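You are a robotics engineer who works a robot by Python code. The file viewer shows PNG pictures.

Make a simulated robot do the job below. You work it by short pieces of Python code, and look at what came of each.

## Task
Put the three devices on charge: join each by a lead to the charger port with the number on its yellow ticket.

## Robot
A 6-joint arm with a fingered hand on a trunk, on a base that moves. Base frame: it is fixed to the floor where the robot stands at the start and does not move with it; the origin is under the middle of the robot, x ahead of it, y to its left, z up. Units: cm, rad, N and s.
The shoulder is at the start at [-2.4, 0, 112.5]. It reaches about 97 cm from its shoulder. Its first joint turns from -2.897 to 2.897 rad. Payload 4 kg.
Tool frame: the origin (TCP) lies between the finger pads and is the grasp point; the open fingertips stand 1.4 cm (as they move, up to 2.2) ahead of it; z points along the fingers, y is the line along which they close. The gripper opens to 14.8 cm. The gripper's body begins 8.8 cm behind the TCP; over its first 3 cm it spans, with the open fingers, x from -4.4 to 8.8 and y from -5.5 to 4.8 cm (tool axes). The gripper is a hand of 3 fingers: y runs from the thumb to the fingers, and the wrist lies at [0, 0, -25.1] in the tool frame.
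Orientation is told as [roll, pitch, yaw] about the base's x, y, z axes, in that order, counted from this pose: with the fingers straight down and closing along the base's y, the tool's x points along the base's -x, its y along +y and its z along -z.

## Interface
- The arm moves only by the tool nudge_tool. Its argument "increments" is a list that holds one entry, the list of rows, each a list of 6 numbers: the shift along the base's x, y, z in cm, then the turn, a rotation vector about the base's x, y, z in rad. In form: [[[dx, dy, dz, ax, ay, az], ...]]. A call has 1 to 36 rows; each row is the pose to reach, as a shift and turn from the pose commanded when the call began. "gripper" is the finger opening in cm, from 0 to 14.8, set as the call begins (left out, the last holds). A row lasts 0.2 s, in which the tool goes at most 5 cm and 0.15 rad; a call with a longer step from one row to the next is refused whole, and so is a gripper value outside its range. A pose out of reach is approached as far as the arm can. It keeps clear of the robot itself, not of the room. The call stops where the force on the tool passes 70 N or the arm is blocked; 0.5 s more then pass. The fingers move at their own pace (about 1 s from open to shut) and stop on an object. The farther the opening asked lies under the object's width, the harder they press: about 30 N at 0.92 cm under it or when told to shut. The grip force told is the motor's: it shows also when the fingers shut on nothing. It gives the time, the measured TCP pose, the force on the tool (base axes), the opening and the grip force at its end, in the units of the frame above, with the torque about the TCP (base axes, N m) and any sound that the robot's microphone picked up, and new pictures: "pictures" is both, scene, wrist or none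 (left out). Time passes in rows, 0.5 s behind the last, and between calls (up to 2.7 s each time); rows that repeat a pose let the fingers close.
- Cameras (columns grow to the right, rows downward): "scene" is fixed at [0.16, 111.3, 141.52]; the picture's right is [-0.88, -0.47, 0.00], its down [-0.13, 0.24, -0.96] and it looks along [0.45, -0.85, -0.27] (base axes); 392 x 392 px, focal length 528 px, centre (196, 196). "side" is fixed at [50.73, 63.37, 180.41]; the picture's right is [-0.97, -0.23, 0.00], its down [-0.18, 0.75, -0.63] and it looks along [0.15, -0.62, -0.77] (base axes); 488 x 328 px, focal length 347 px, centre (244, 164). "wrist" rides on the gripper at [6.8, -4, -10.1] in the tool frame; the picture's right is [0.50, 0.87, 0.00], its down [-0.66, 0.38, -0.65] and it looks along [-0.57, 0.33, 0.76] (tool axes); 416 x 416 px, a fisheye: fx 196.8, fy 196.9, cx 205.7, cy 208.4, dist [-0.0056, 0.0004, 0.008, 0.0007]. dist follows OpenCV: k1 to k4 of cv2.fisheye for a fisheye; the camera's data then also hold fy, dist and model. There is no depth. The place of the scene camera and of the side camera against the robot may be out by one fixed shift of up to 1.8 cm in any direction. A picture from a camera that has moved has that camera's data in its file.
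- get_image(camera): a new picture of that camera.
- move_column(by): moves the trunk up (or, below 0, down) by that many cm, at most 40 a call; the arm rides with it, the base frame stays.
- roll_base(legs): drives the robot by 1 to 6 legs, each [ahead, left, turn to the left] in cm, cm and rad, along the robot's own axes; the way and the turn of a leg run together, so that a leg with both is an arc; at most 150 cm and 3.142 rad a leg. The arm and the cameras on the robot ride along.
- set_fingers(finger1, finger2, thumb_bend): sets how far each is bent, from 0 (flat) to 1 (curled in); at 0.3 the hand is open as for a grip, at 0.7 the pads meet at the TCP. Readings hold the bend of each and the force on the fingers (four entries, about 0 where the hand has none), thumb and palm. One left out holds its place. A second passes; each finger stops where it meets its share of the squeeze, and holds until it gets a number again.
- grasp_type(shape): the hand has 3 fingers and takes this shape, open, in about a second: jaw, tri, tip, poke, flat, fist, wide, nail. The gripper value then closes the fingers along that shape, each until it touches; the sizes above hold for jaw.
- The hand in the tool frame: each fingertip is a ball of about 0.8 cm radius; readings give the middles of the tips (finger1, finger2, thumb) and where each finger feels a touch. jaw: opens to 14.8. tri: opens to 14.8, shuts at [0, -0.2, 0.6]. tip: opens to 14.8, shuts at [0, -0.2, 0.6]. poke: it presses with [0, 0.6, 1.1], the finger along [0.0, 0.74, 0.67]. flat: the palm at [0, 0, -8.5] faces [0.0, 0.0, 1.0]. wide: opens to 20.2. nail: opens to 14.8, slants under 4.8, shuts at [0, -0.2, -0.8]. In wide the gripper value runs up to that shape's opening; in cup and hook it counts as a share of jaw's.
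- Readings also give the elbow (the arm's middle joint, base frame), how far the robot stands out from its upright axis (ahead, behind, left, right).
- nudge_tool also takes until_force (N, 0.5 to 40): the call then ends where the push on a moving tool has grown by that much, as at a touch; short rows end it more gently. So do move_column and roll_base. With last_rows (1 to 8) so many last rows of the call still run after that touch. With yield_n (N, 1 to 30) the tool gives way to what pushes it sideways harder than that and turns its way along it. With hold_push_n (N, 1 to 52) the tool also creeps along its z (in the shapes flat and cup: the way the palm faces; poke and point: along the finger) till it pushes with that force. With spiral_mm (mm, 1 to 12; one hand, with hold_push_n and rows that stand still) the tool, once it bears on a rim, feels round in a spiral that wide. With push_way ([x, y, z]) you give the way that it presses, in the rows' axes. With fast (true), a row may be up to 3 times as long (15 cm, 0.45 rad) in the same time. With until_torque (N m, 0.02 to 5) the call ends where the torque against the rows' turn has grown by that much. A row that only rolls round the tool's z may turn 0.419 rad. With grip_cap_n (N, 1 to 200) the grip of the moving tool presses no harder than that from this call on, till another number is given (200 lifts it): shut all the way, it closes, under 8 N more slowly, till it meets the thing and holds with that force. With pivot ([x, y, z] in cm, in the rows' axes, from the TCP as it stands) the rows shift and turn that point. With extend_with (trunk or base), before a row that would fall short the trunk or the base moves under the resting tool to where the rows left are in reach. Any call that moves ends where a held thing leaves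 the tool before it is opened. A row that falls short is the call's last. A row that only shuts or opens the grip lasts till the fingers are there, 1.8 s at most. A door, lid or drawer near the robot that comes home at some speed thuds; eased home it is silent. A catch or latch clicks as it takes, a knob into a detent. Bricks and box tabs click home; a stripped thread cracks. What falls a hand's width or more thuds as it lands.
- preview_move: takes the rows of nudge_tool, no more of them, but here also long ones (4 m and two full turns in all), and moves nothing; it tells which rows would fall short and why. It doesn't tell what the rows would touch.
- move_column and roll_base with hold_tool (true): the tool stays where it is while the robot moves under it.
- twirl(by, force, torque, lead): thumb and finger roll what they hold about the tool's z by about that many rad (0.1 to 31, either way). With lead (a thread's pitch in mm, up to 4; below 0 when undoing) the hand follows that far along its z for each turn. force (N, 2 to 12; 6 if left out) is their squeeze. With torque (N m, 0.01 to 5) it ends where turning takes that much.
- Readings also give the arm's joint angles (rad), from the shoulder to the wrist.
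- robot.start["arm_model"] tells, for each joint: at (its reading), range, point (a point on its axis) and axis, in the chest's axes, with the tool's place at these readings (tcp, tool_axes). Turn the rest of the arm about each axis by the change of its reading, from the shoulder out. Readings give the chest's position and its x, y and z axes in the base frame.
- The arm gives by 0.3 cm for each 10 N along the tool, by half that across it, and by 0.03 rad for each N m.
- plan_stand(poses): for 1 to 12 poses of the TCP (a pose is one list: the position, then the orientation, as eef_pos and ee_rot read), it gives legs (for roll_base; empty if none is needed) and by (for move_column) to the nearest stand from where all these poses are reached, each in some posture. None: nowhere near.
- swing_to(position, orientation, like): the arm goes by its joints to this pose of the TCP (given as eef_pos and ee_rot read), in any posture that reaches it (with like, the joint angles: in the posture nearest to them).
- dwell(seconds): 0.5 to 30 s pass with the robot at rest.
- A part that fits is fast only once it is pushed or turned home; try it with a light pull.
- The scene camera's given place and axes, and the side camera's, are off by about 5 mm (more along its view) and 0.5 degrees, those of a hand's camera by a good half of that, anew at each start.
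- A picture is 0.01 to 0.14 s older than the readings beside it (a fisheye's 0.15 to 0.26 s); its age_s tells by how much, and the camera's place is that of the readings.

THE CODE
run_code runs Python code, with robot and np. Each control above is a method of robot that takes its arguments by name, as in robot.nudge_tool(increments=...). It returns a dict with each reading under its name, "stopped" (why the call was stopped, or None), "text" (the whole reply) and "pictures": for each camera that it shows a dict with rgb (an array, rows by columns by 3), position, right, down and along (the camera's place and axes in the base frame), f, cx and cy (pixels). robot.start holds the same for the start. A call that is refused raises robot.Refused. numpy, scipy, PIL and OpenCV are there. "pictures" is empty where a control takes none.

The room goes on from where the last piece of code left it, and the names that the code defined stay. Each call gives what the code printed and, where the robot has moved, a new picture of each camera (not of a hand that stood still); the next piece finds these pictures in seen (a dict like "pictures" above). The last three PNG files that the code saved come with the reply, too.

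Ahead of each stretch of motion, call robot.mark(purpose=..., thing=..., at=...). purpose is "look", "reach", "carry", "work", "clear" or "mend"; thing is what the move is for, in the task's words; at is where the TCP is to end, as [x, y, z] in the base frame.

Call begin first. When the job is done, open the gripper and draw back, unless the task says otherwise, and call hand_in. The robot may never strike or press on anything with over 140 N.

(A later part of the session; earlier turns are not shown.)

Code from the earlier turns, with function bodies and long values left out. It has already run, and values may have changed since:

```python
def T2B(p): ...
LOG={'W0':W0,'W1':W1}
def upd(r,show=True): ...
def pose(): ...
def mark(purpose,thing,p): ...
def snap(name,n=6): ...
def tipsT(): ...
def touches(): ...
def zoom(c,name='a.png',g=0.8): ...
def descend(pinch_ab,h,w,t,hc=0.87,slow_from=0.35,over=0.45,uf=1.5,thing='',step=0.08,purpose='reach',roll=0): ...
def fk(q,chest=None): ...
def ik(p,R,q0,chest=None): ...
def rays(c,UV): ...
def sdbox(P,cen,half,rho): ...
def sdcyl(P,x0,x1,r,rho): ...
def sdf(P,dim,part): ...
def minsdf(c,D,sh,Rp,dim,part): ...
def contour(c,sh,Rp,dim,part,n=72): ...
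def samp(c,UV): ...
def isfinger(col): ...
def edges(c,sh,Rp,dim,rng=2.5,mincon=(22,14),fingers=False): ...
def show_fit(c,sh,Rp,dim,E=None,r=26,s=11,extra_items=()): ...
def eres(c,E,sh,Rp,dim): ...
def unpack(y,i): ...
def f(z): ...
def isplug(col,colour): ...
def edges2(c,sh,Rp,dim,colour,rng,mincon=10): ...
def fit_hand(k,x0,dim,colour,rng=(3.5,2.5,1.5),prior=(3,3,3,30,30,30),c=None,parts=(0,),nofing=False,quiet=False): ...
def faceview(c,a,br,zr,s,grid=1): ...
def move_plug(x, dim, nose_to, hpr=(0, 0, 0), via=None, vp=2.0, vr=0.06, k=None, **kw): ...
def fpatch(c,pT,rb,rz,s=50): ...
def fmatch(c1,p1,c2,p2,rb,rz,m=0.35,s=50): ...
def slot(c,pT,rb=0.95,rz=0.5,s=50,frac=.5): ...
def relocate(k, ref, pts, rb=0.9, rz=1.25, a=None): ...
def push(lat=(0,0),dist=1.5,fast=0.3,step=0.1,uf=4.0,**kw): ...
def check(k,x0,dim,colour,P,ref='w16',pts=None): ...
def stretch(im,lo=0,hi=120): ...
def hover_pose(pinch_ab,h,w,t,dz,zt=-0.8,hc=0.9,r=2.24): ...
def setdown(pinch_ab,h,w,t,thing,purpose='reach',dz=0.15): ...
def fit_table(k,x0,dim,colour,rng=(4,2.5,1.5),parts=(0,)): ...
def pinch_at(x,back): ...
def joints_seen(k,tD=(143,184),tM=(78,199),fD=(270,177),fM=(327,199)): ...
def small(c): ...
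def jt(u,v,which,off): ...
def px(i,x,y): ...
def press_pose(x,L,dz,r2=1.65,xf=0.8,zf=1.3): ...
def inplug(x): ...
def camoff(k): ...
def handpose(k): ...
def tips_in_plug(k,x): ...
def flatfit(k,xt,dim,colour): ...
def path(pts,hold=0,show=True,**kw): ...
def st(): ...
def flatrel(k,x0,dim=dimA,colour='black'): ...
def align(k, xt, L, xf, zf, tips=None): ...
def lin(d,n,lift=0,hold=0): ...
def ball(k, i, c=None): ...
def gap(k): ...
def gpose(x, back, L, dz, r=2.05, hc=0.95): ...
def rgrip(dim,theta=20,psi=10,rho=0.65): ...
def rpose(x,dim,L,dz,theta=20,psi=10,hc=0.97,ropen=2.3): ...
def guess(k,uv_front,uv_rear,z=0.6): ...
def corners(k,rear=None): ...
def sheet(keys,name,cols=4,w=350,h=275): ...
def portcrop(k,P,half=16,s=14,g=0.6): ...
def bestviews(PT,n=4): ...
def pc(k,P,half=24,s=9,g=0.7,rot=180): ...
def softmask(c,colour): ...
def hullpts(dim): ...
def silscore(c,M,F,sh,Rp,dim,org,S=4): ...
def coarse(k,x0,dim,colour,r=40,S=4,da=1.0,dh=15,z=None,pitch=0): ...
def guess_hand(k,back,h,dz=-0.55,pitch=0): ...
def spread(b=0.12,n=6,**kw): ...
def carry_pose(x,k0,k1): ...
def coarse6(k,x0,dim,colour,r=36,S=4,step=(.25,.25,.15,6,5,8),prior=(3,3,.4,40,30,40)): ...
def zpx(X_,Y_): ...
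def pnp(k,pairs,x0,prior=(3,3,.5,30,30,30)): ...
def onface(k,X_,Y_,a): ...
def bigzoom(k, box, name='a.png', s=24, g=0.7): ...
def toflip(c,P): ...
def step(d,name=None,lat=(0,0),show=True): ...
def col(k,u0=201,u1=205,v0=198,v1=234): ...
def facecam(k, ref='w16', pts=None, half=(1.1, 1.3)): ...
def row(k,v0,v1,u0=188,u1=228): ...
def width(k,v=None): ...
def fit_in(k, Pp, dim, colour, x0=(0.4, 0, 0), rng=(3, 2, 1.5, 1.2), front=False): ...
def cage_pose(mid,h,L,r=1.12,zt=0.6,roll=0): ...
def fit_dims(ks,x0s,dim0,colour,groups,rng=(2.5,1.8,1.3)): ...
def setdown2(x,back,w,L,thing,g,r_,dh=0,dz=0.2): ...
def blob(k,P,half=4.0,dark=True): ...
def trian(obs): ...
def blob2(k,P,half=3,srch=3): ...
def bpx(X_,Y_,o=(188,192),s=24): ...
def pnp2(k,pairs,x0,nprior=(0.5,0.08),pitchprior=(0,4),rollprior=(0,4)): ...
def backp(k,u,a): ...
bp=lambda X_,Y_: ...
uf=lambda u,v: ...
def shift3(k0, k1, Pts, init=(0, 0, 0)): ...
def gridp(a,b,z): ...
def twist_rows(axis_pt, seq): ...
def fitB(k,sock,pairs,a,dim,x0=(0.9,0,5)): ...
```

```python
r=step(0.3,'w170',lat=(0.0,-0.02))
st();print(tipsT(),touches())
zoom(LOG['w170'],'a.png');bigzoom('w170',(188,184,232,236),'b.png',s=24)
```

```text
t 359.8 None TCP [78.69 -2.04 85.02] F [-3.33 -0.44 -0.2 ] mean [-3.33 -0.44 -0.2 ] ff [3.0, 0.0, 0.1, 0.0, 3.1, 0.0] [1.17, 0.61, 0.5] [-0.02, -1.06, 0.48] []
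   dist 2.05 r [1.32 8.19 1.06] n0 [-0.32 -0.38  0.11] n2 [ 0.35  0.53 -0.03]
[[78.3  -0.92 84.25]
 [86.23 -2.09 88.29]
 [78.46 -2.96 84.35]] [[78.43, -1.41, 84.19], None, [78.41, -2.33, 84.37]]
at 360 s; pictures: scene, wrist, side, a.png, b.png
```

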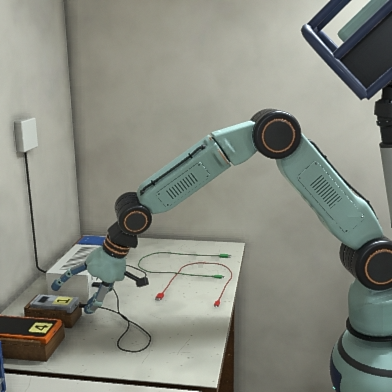

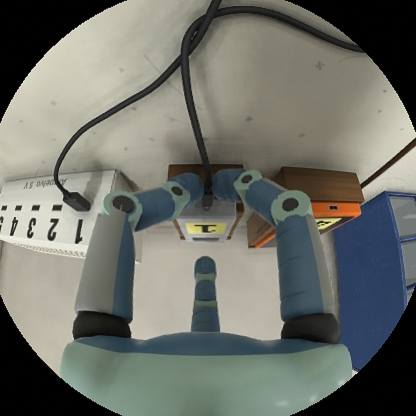

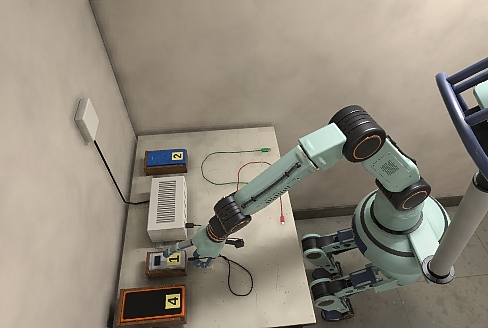

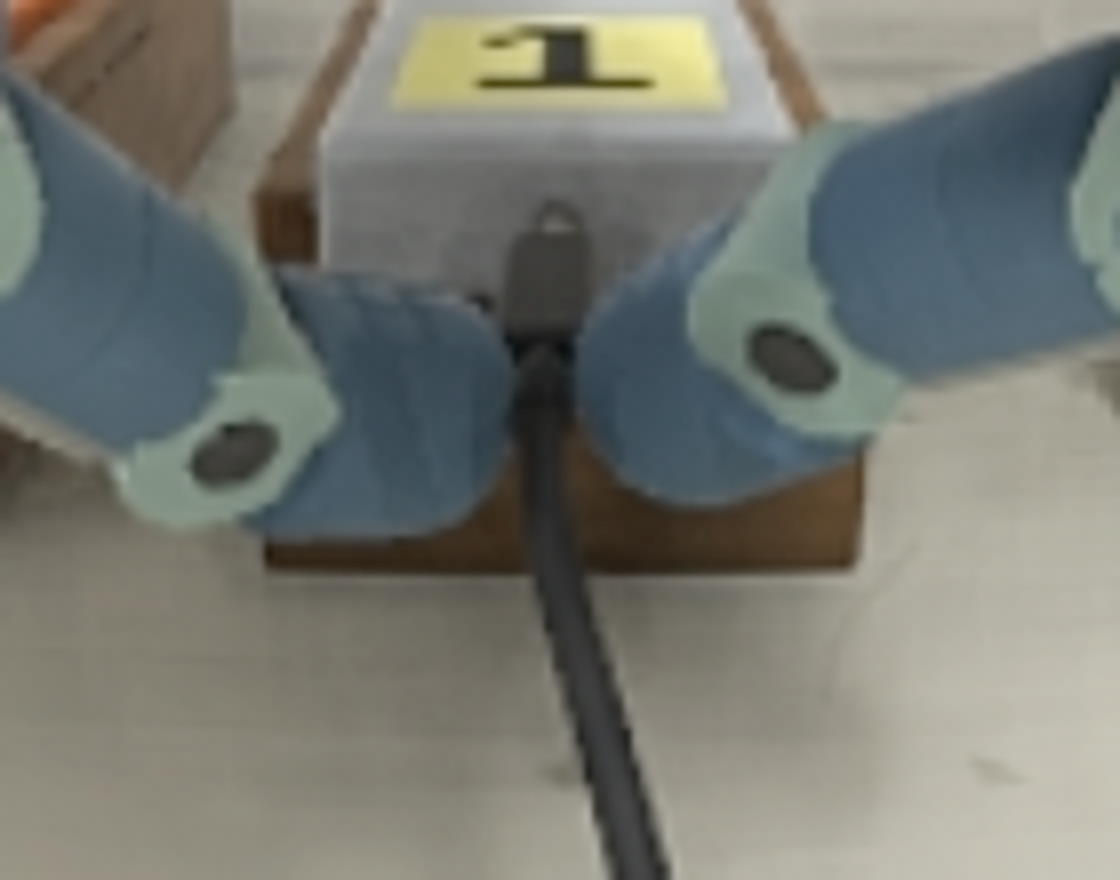

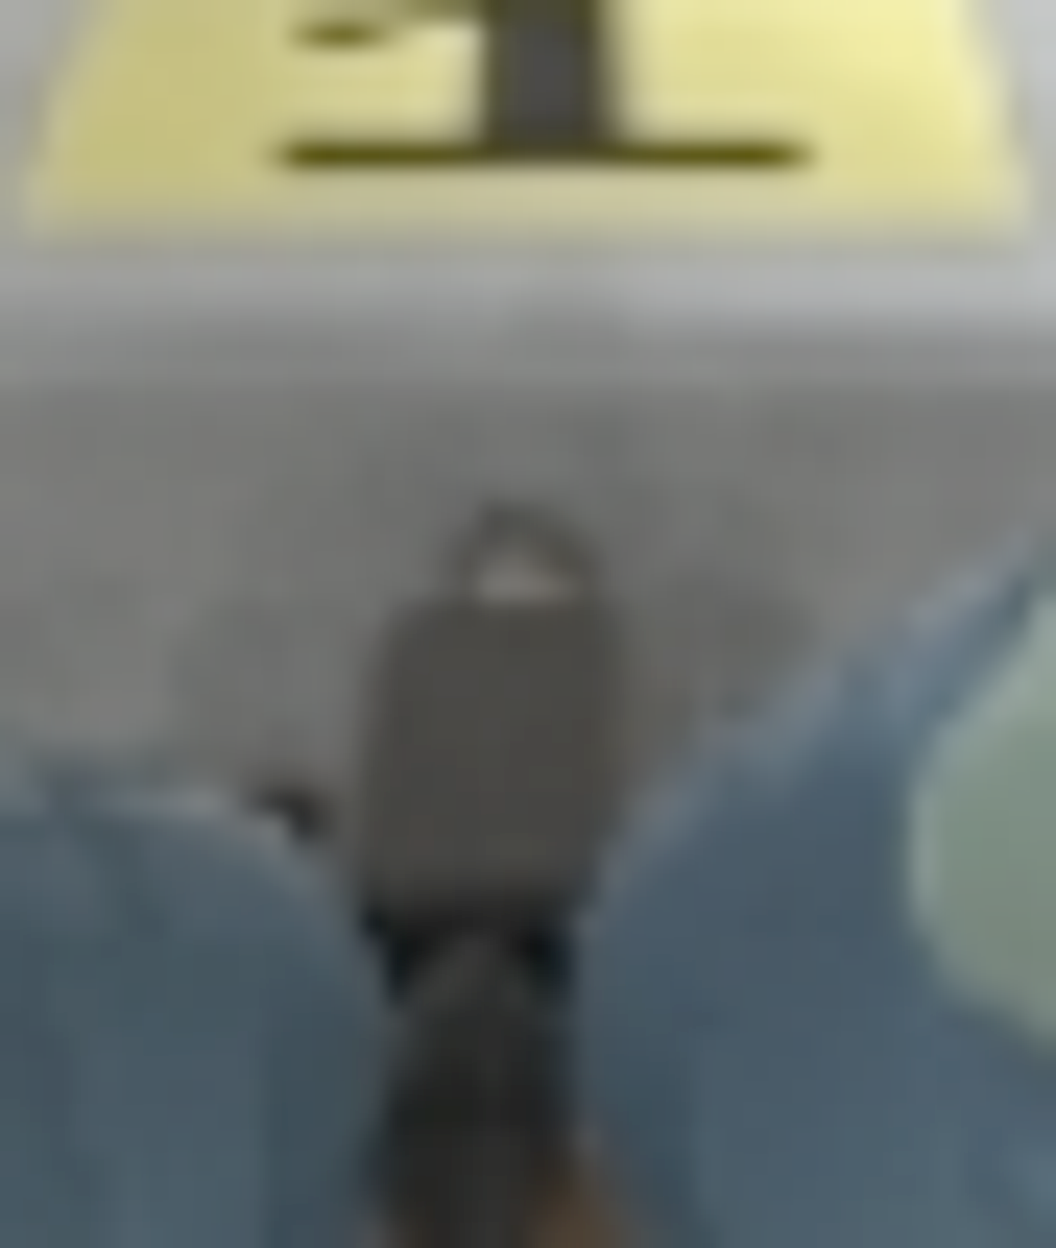

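```python
p,R=pose()
mark('mend','black lead, barrel plug into device 1',p+T2B([-0.8,0,0]))
r=upd(robot.set_fingers(finger1=0.665,thumb_bend=0.665));st()
r=step(-0.8,'w171',lat=(0.0,-0.02))
st();print(tipsT(),touches())
zoom(LOG['w171'],'a.png');bigzoom('w171',(188,184,232,236),'b.png',s=24)
```

```text
t 360.7 stop None TCP_T [78.67 -2.13 85.02] rot [0.263, -0.413, -0.247] F_T [-0.26 -0.44  0.4 ] tq [-0.02, 0.02, 0.01]
   bend [0.66, 0.3, 0.66] ff [0.0, 0.0, 0.1, 0.0, 0.1, 0.0] tips [[1.36, 0.79, 0.59], [-7.11, 4.07, 0.59], [0.05, -1.63, 0.58]] gf 0.1 q [-0.255, 0.368, 0.0, 1.597, -0.325, 0.511, -0.567]
    {'mean force': [-0.42, -0.24, 0.0]}
   dist 2.75 r [1.57 8.19 1.63]
t 361.4 None TCP [77.92 -2.05 85.06] F [ 0.41 -0.04  0.  ] mean [ 0.41 -0.04  0.  ] ff [0.0, 0.0, 0.0, 0.0, 0.0, 0.1] [1.27, 0.71, 0.61] [0.01, -1.42, 0.61] []
   dist 2.47 r [1.45 8.19 1.42]
[[77.54 -0.8  84.18]
 [85.43 -2.09 88.37]
 [77.57 -3.28 84.18]] []
at 361 s; pictures: scene, wrist, side, a.png, b.png
```

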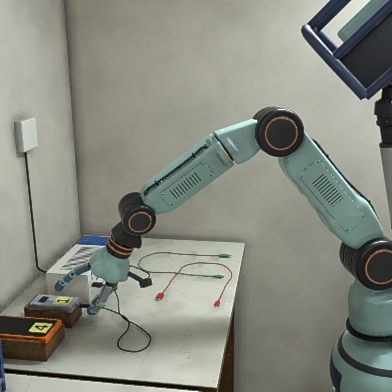

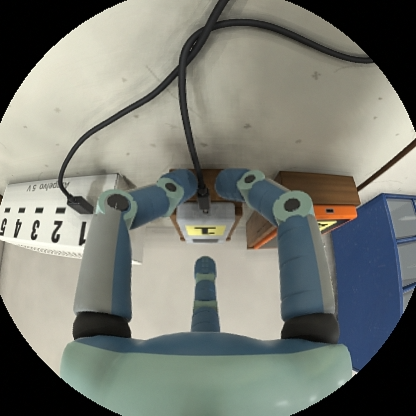

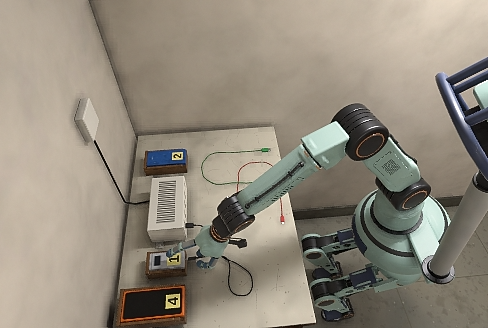

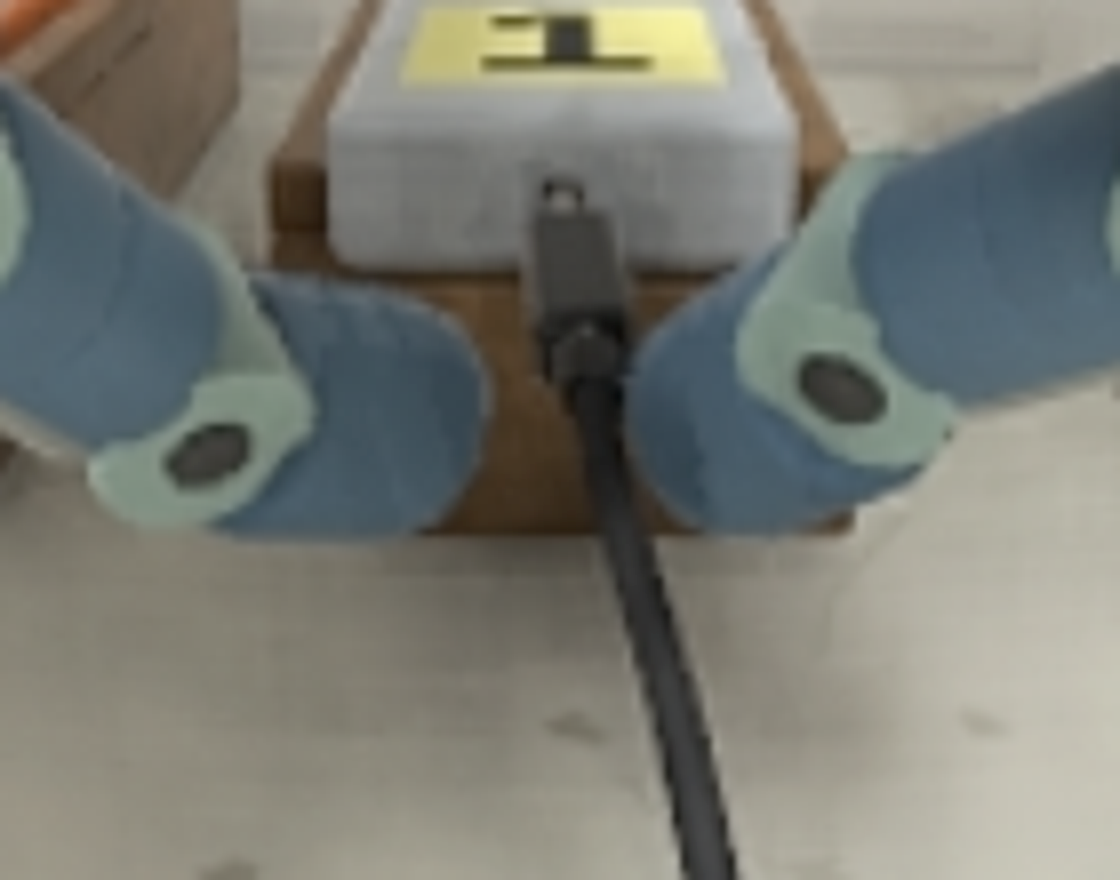

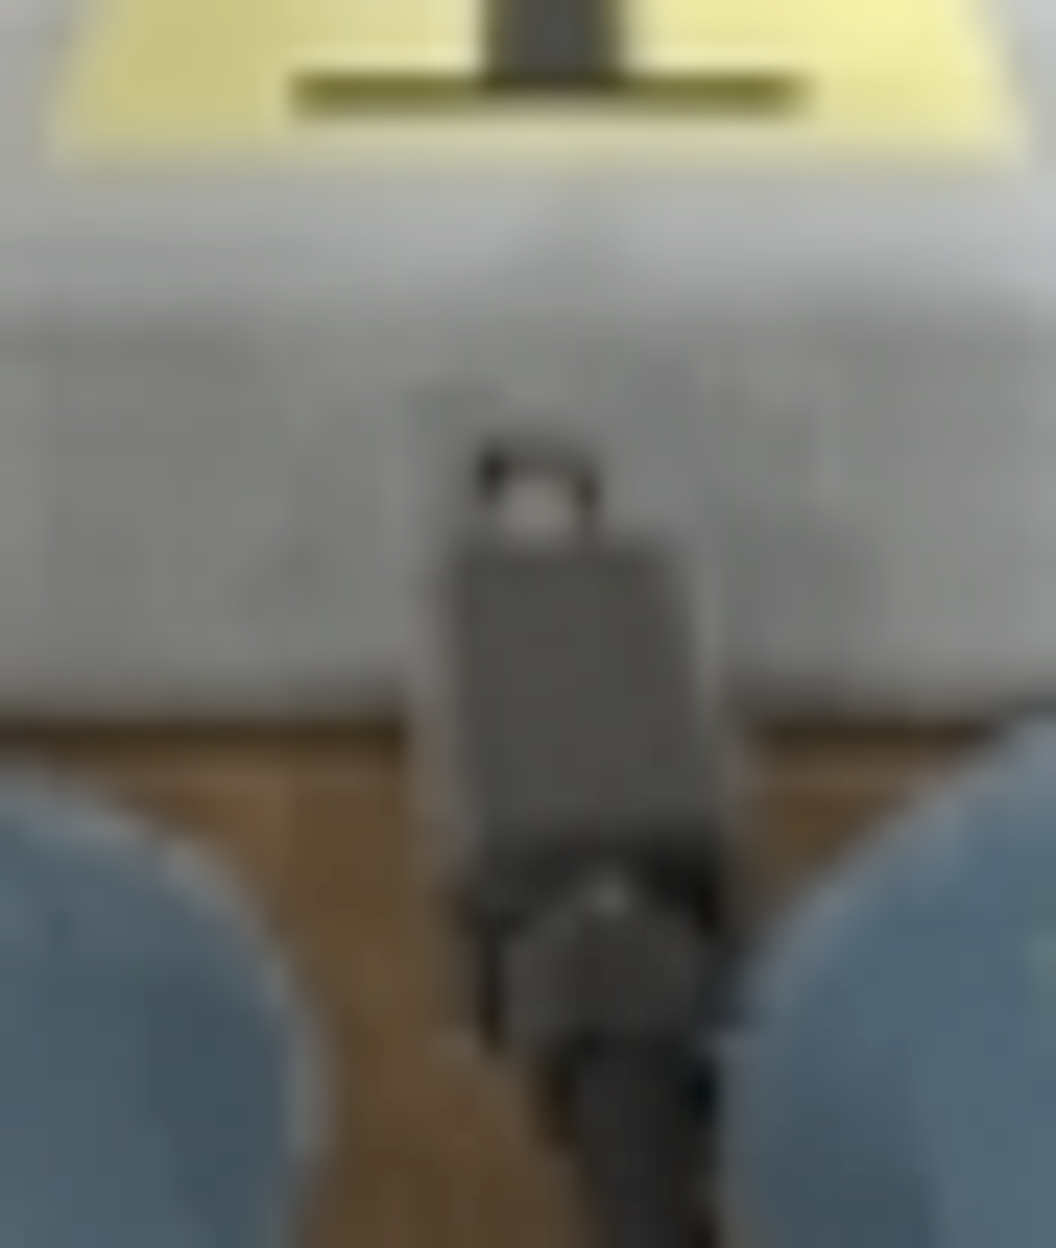

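```python
r=step(-0.12,None,lat=(-0.1,-0.18))
r=upd(robot.set_fingers(finger1=0.703,thumb_bend=0.703));st();print(tipsT(),touches())
snap('w172')
zoom(LOG['w172'],'a.png');bigzoom('w172',(188,184,232,236),'b.png',s=24)
```

```text
t 362.1 None TCP [77.84 -2.16 84.84] F [-0.79 -0.15 -0.2 ] mean [-0.79 -0.15 -0.2 ] ff [0.0, 0.0, 0.0, 0.1, 0.0, 0.0] [1.27, 0.71, 0.61] [0.01, -1.42, 0.61] []
t 363.2 stop None TCP_T [77.81 -2.15 84.86] rot [0.263, -0.413, -0.247] F_T [-1.12 -0.78  0.6 ] tq [0.02, 0.02, 0.01]
   bend [0.69, 0.3, 0.7] ff [0.1, 0.0, 0.0, 0.1, 0.0, 0.1] tips [[0.9, 0.56, 0.69], [-7.11, 4.07, 0.59], [-0.07, -1.05, 0.69]] gf 0.0 q [-0.258, 0.347, 0.0, 1.641, -0.342, 0.492, -0.546]
    {'mean force': [-0.95, -0.07, 0.04]}
   dist 1.88 r [1.06 8.19 1.05]
[[77.69 -1.21 84.02]
 [85.33 -2.2  88.16]
 [77.72 -3.09 84.03]] []
at 363 s; pictures: scene, wrist, side, a.png, b.png
```

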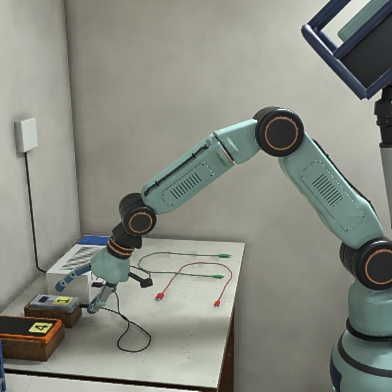

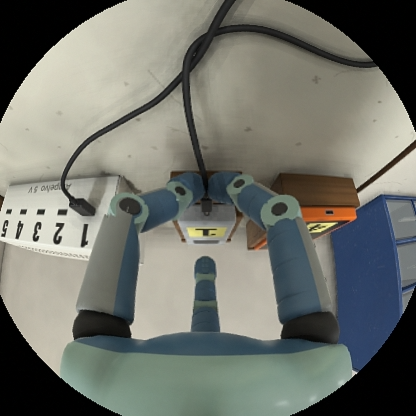

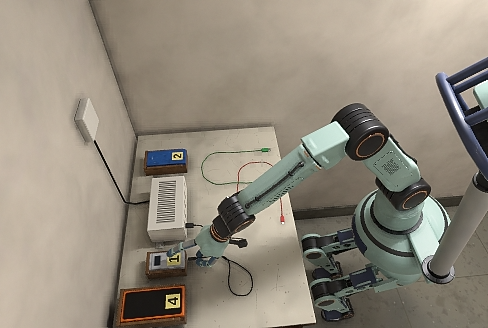

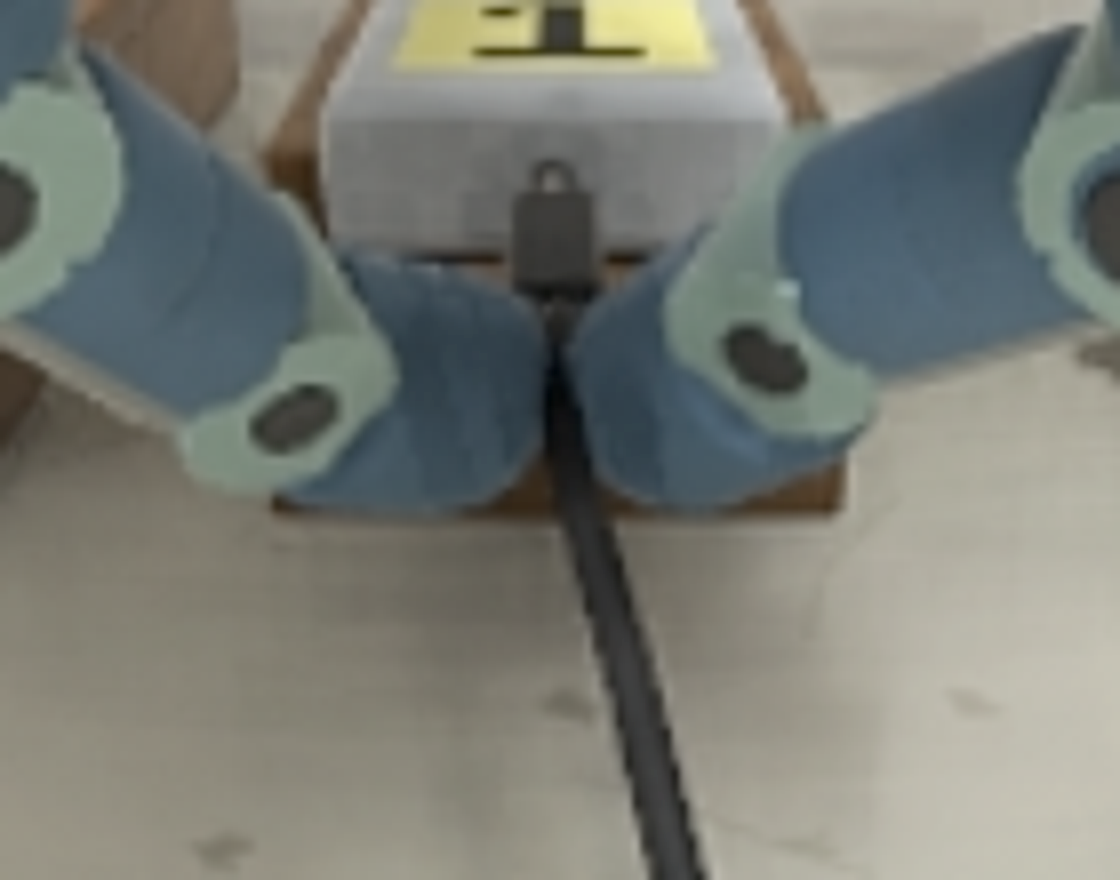

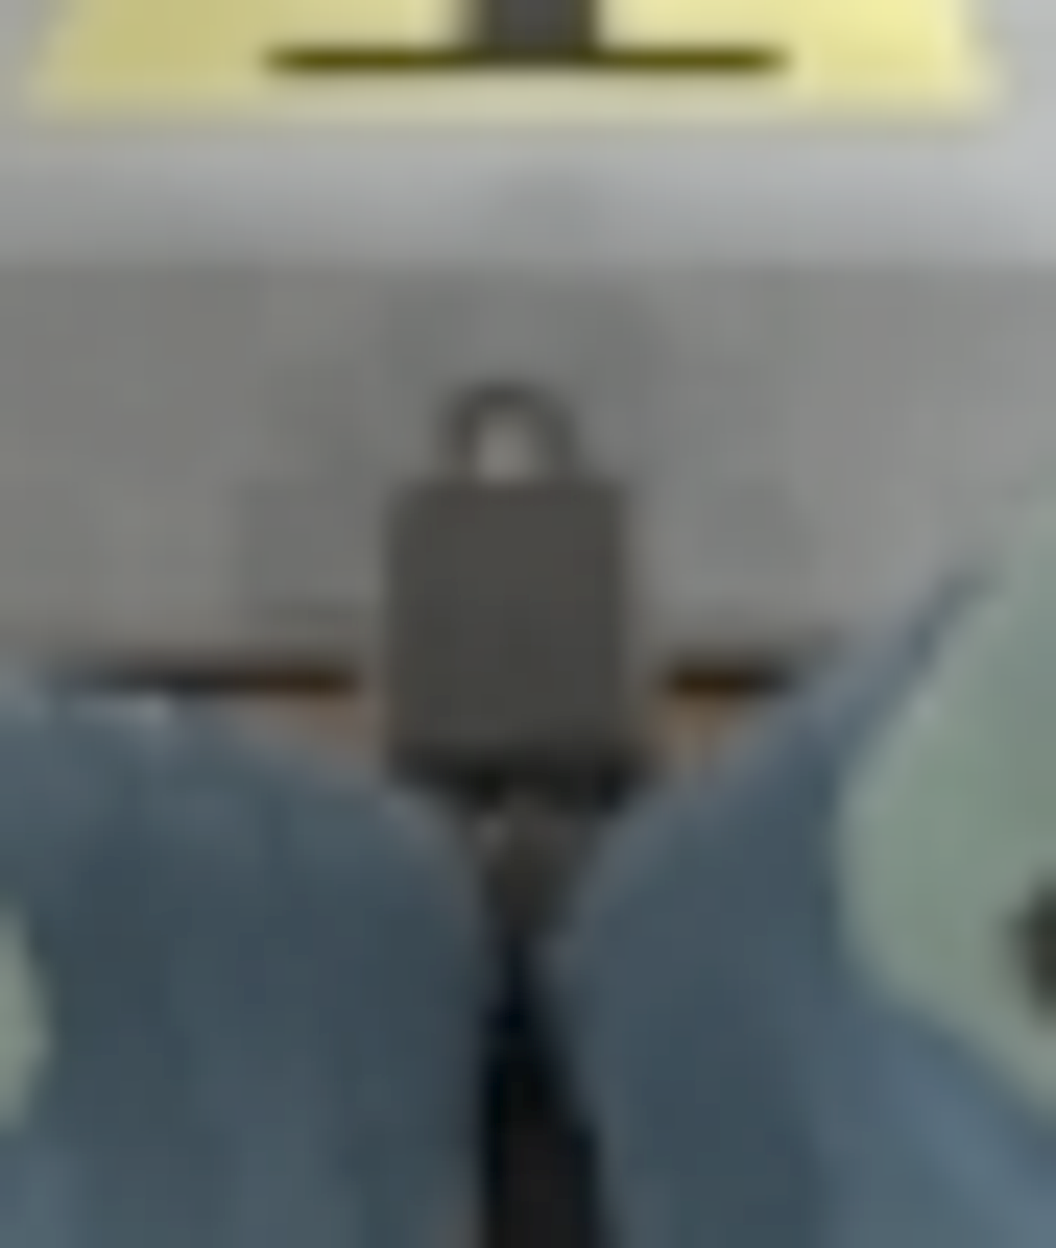

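```python
p,R=pose()
mark('work','black lead, barrel plug into device 1',p+T2B([1.6,0.1,0.1]))
r=step(0.45,'w173',lat=(0.05,0.08))
st();print(tipsT(),touches())
zoom(LOG['w173'],'a.png');bigzoom('w173',(188,184,232,236),'b.png',s=24)
```

```text
t 364.3 None TCP [78.13 -2.05 84.92] F [-3.51  0.26 -0.5 ] mean [-3.51  0.26 -0.5 ] ff [2.0, 0.0, 0.1, 0.0, 1.6, 0.0] [0.67, 0.49, 0.66] [-0.01, -0.72, 0.54] []
   dist 1.39 r [0.83 8.19 0.72] n0 [-0.47  0.11  0.22] n2 [-0.38  0.48  0.37]
[[78.14 -1.29 84.18]
 [85.67 -2.12 88.18]
 [78.07 -2.68 84.28]] [[78.65, -1.43, 84.2], None, [78.74, -2.45, 84.21]]
at 364 s; pictures: scene, wrist, side, a.png, b.png
```

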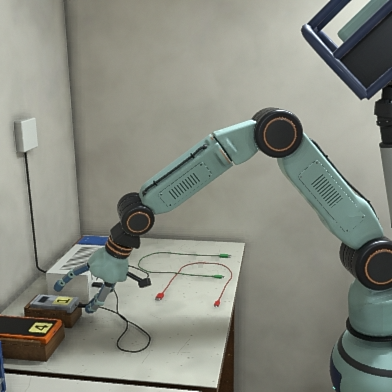

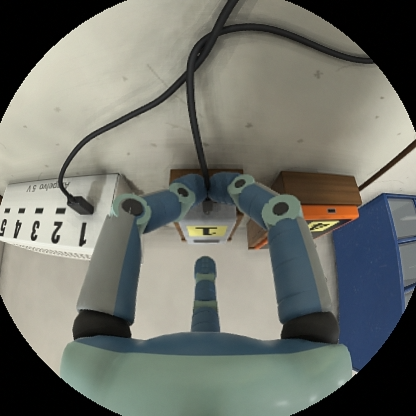

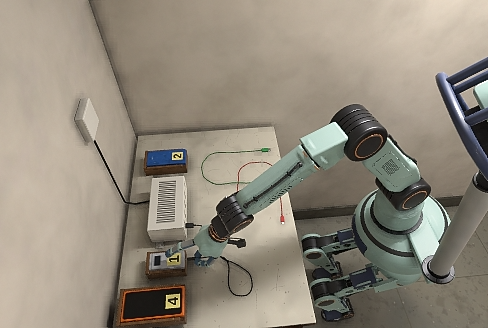

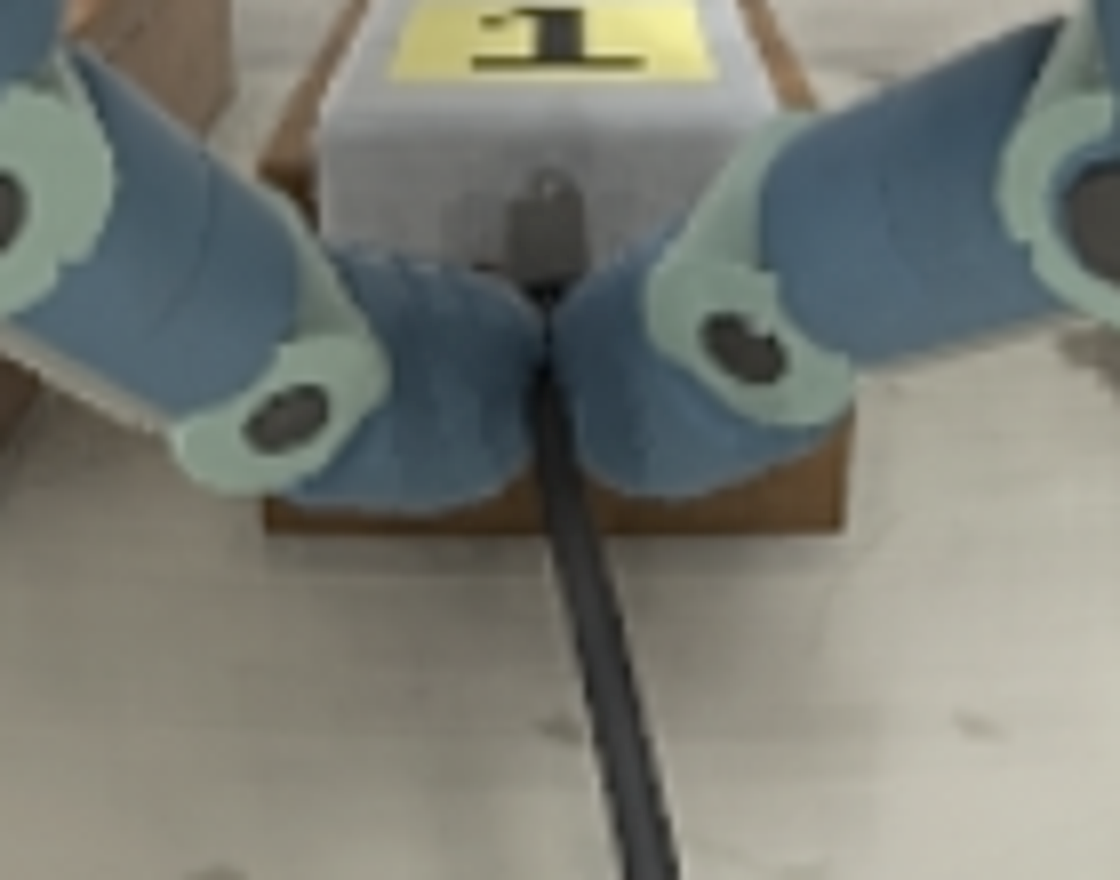

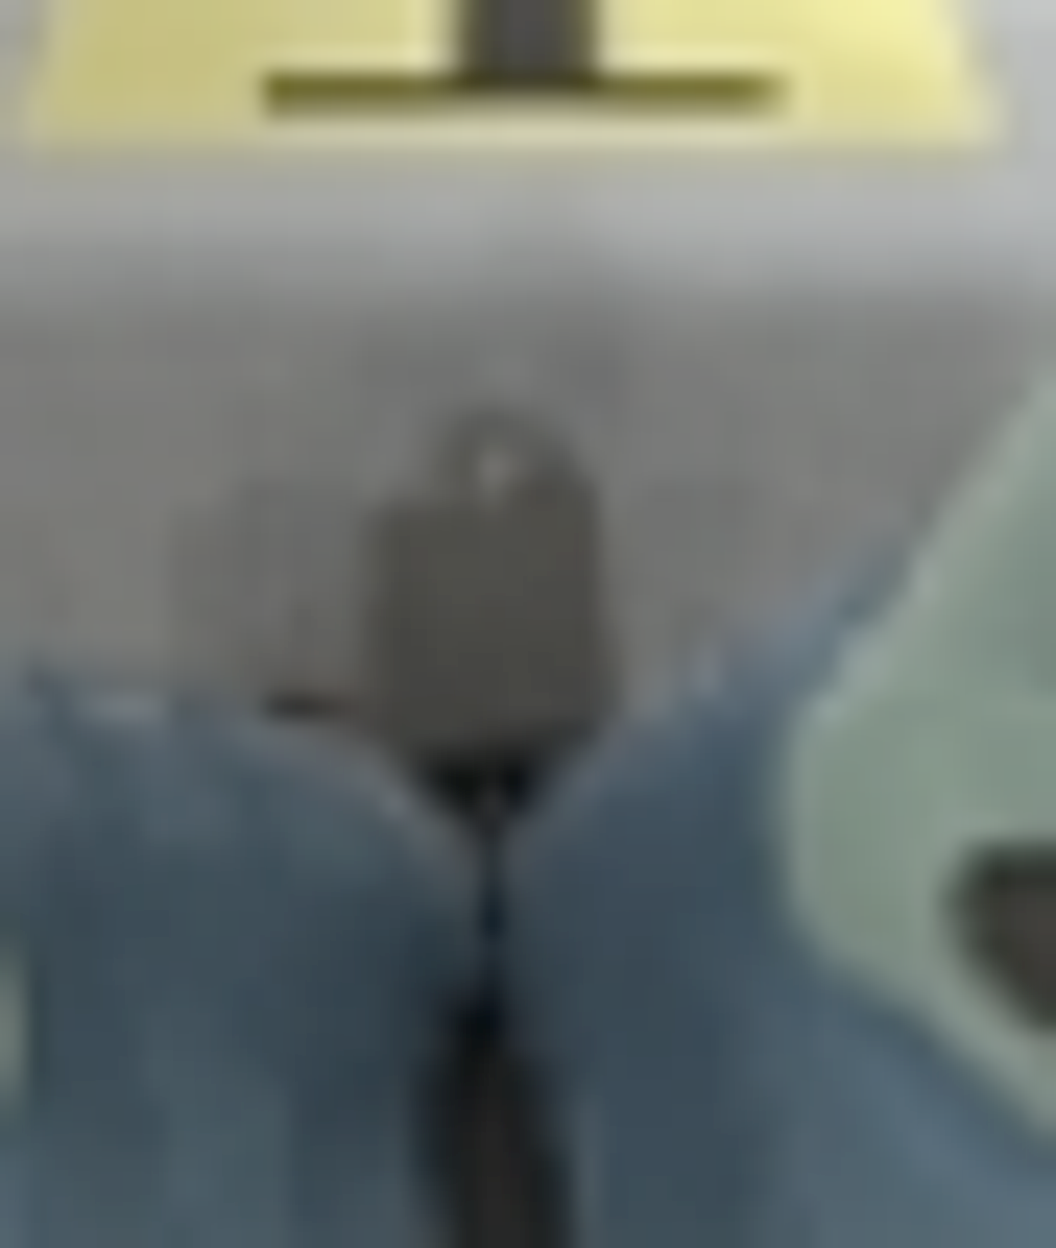

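```python
r=step(0.35,'w174',lat=(-0.04,-0.03))
st();print(tipsT(),touches())
zoom(LOG['w174'],'a.png');bigzoom('w174',(188,184,232,236),'b.png',s=24)
```

```text
t 365.4 None TCP [78.48 -2.16 84.8 ] F [-5.03 -0.17  0.2 ] mean [-5.03 -0.17  0.2 ] ff [1.0, 0.0, 0.0, 0.1, 3.1, 0.0] [0.93, 0.45, 0.64] [0.01, -0.88, 0.7] []
   dist 1.62 r [1.03 8.19 0.88] n0 [-0.59 -0.08  0.16] n2 [-0.13  0.49  0.17]
[[78.26 -1.31 83.97]
 [86.02 -2.23 88.06]
 [78.41 -2.92 83.97]] [[78.76, -1.67, 84.04], None, [78.8, -2.56, 83.98]]
at 365 s; pictures: scene, wrist, side, a.png, b.png
```

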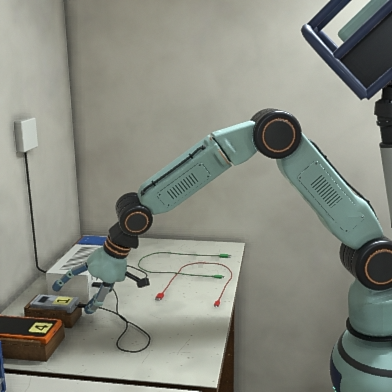

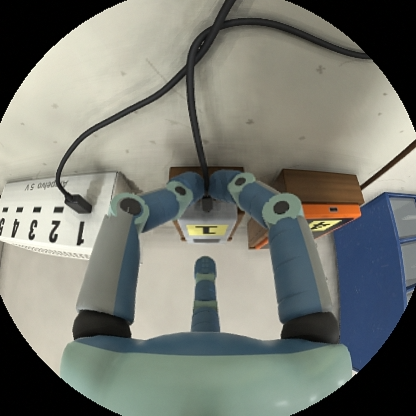

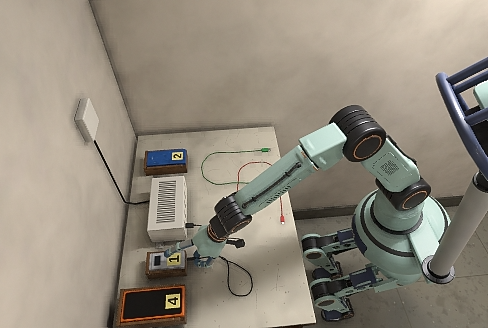

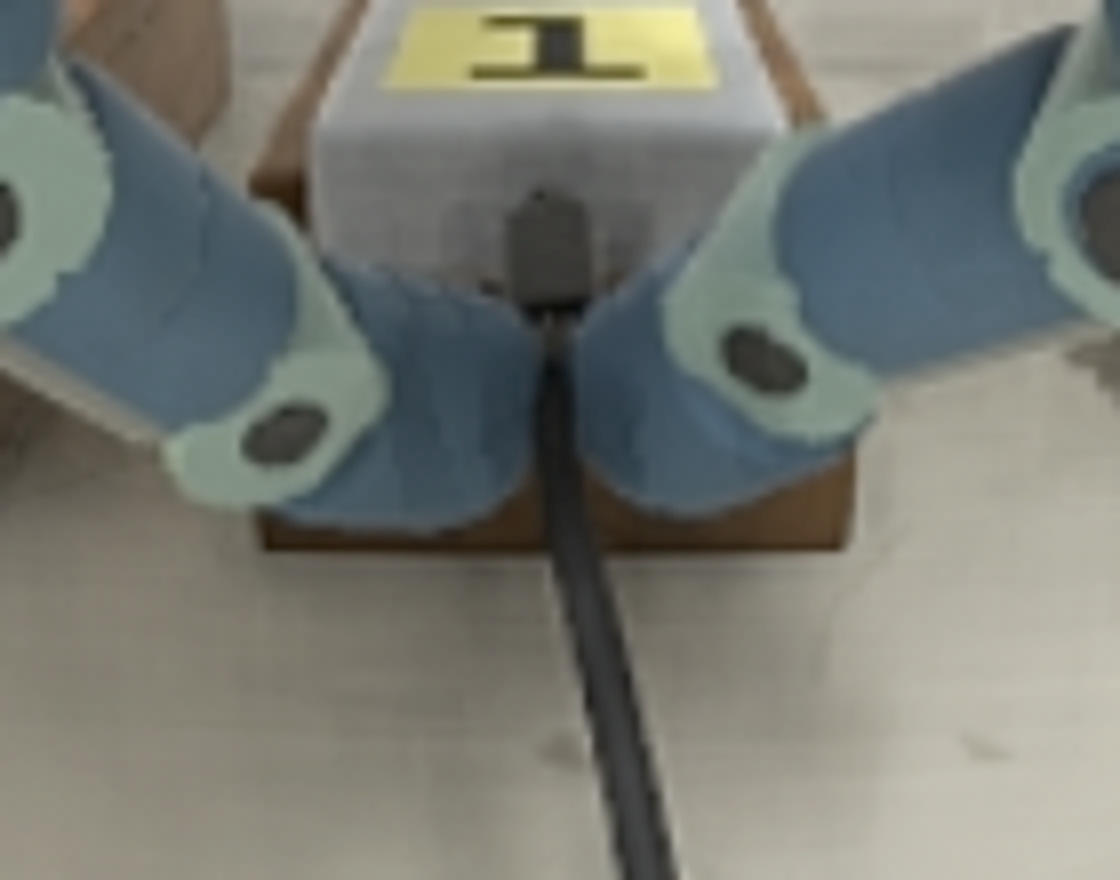

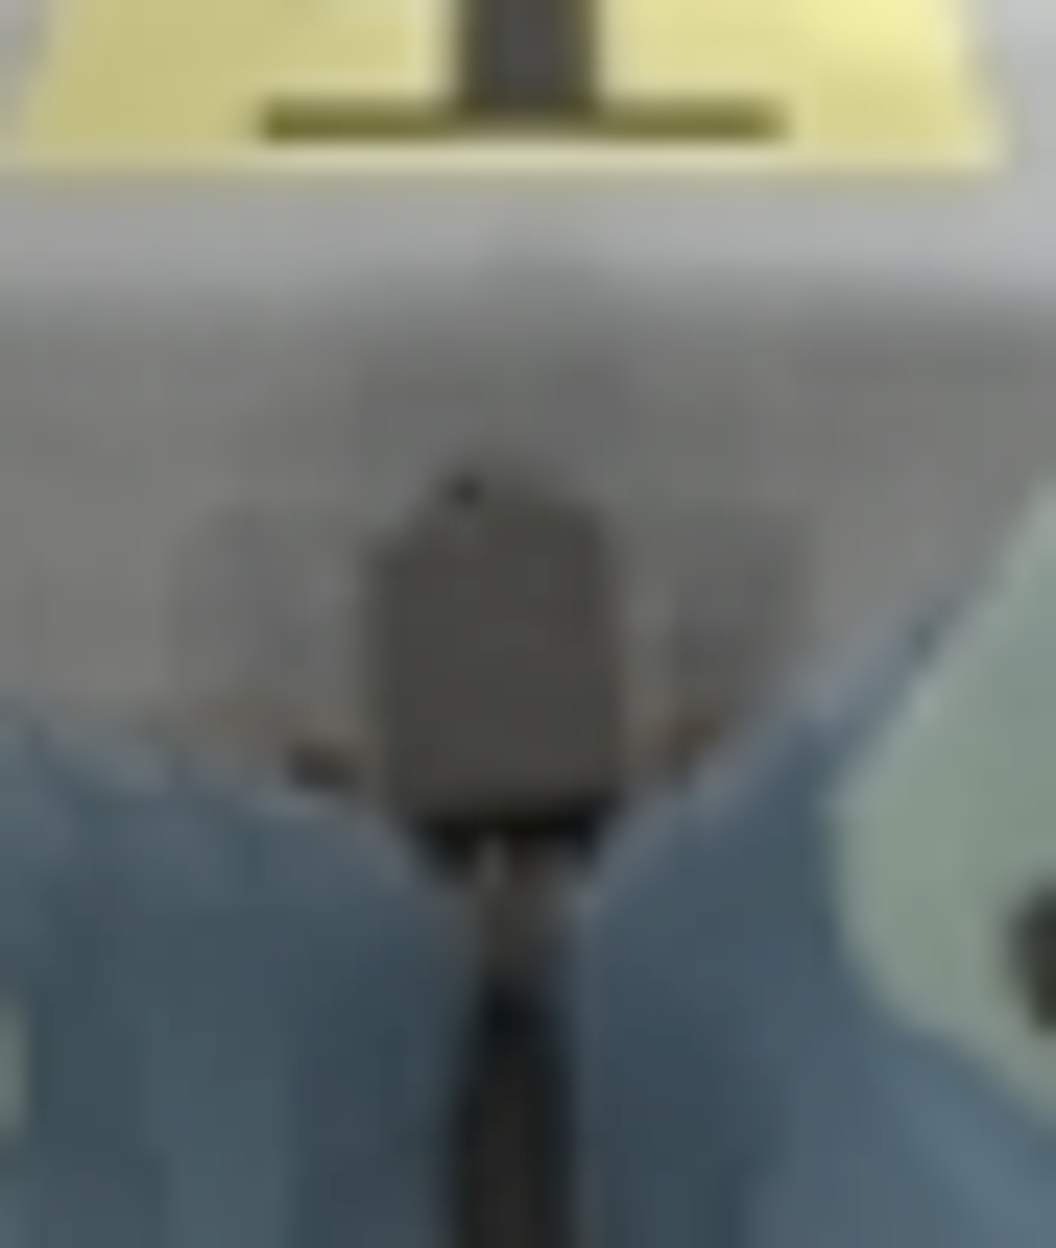

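```python
r=step(0.35,'w175',lat=(0.03,0.12))
st();print(tipsT(),touches())
zoom(LOG['w175'],'a.png');bigzoom('w175',(188,184,232,236),'b.png',s=24)
```

```text
t 366.5 None TCP [78.68 -2.09 85.01] F [-9.51  0.96 -0.6 ] mean [-9.51  0.96 -0.6 ] ff [8.3, 0.1, 0.1, 0.0, 3.8, 0.1] [0.87, 0.32, 0.78] [-0.01, -1.01, 0.58] []
   dist 1.61 r [0.93 8.19 1.01] n0 [-0.56 -0.13  0.23] n2 [-0.2   0.55  0.28]
[[78.51 -1.38 84.05]
 [86.23 -2.16 88.24]
 [78.5  -2.97 84.26]] [[78.99, -1.77, 84.03], None, [79.03, -2.59, 84.22]]
at 366 s; pictures: scene, wrist, side, a.png, b.png
```

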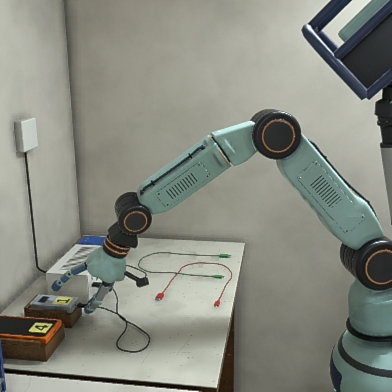

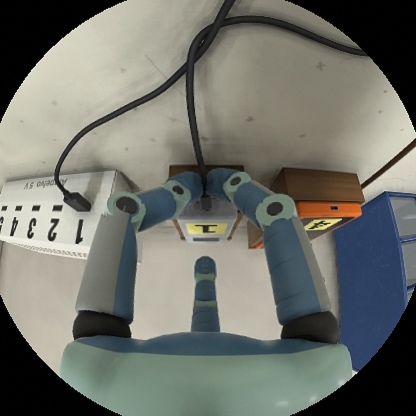

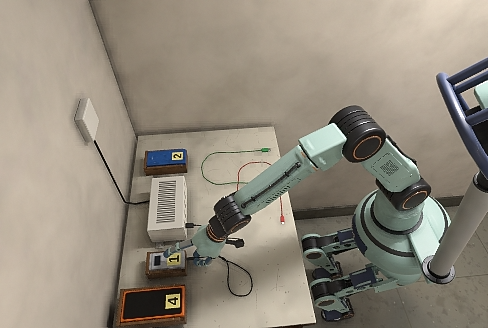

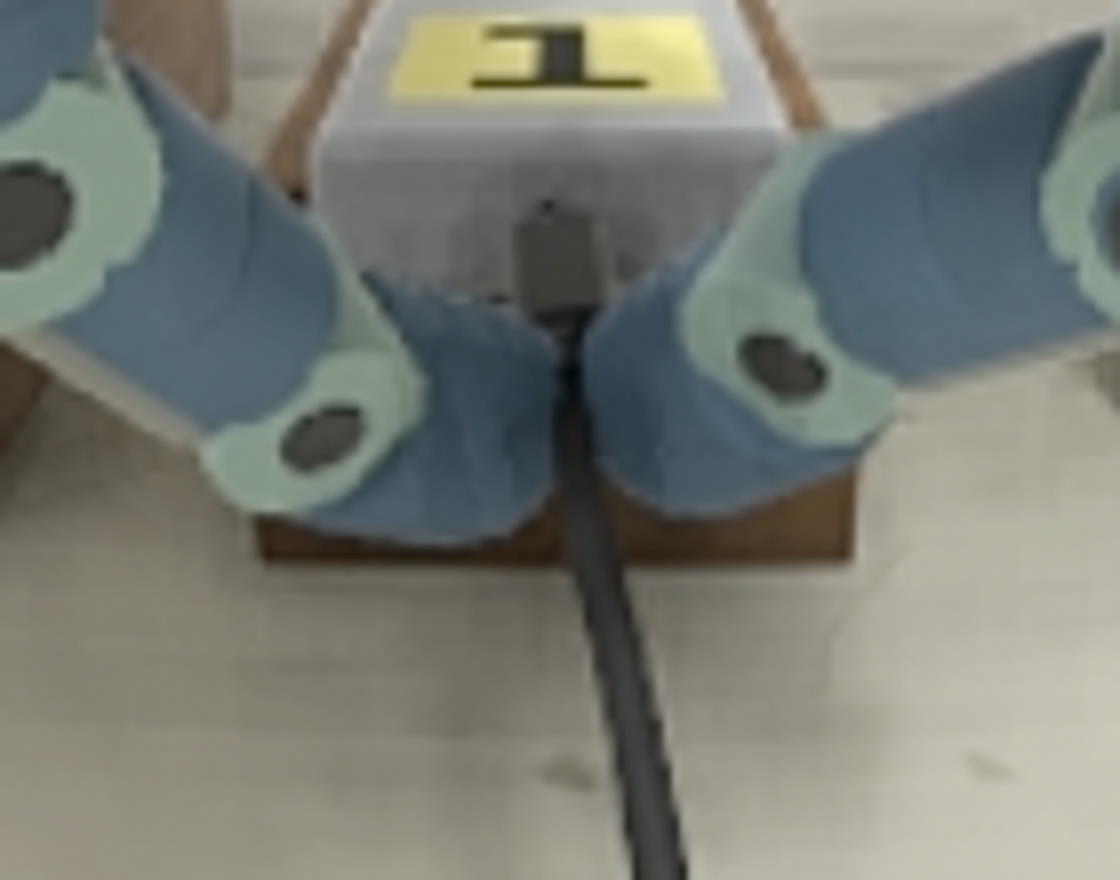

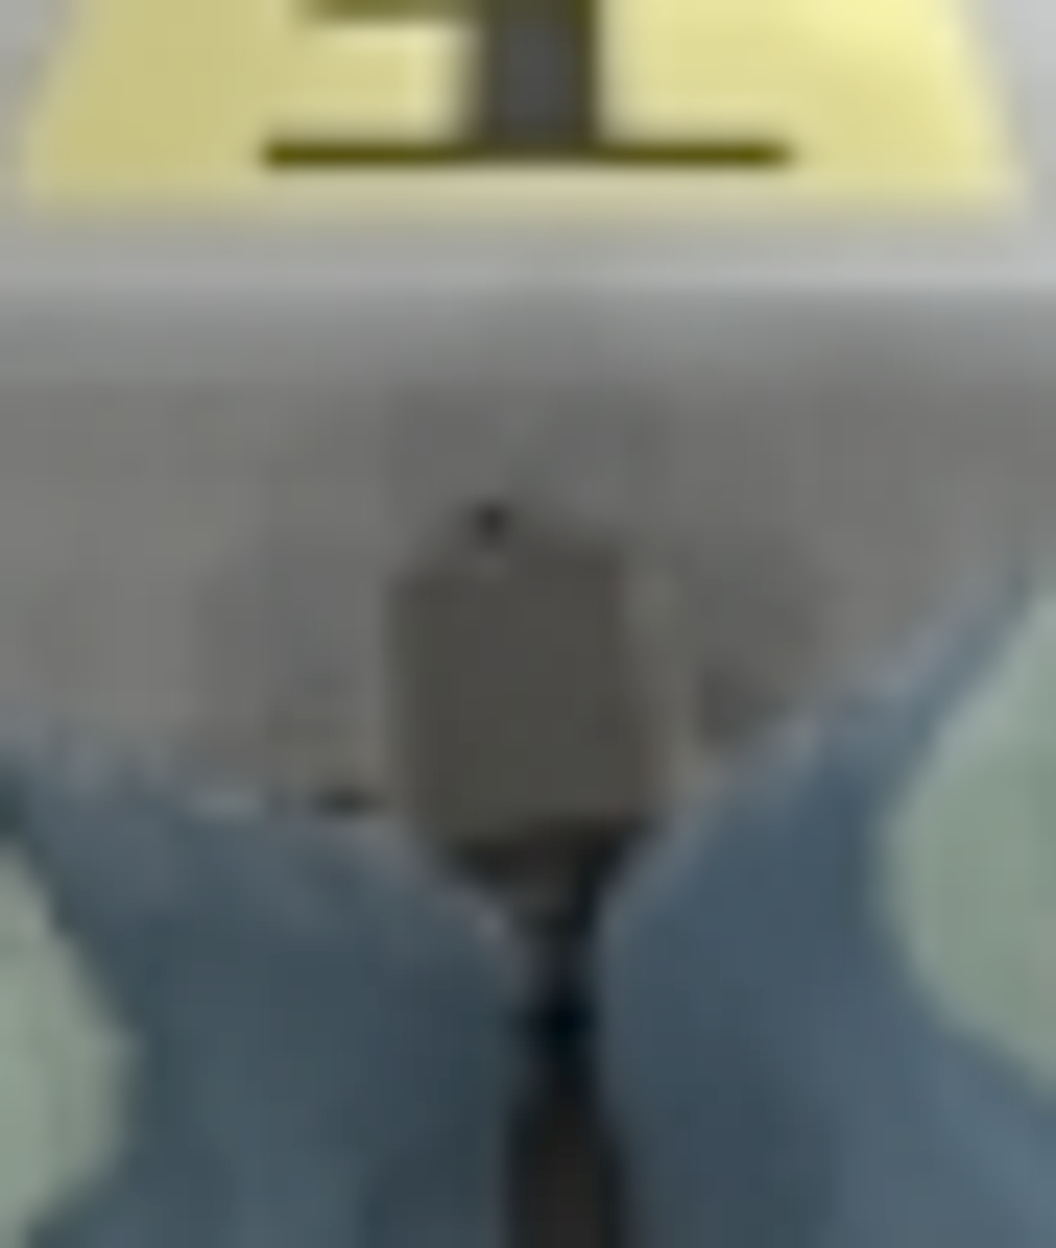

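```python
r=step(0.3,'w176',lat=(0.08,0.0))
st();print(tipsT(),touches());print([l for l in r['text'].split('\n') if 'heard' in l])
zoom(LOG['w176'],'a.png');bigzoom('w176',(188,184,232,236),'b.png',s=24)
```

```text
t 367.6 None TCP [79.   -2.06 84.98] F [-8.61 -0.73 -0.3 ] mean [-8.61 -0.73 -0.3 ] ff [6.9, 0.0, 0.0, 0.1, 5.9, 0.1] [1.03, 0.54, 0.57] [-0.05, -0.9, 0.51] []
   dist 1.80 r [1.16 8.19 0.9 ] n0 [-0.55 -0.05  0.29] n2 [0.11 0.52 0.28]
[[78.72 -1.07 84.19]
 [86.55 -2.12 88.23]
 [78.88 -2.86 84.34]] [[79.25, -1.39, 84.14], None, [79.15, -2.36, 84.17]]
[]
at 368 s; pictures: scene, wrist, side, a.png, b.png
```

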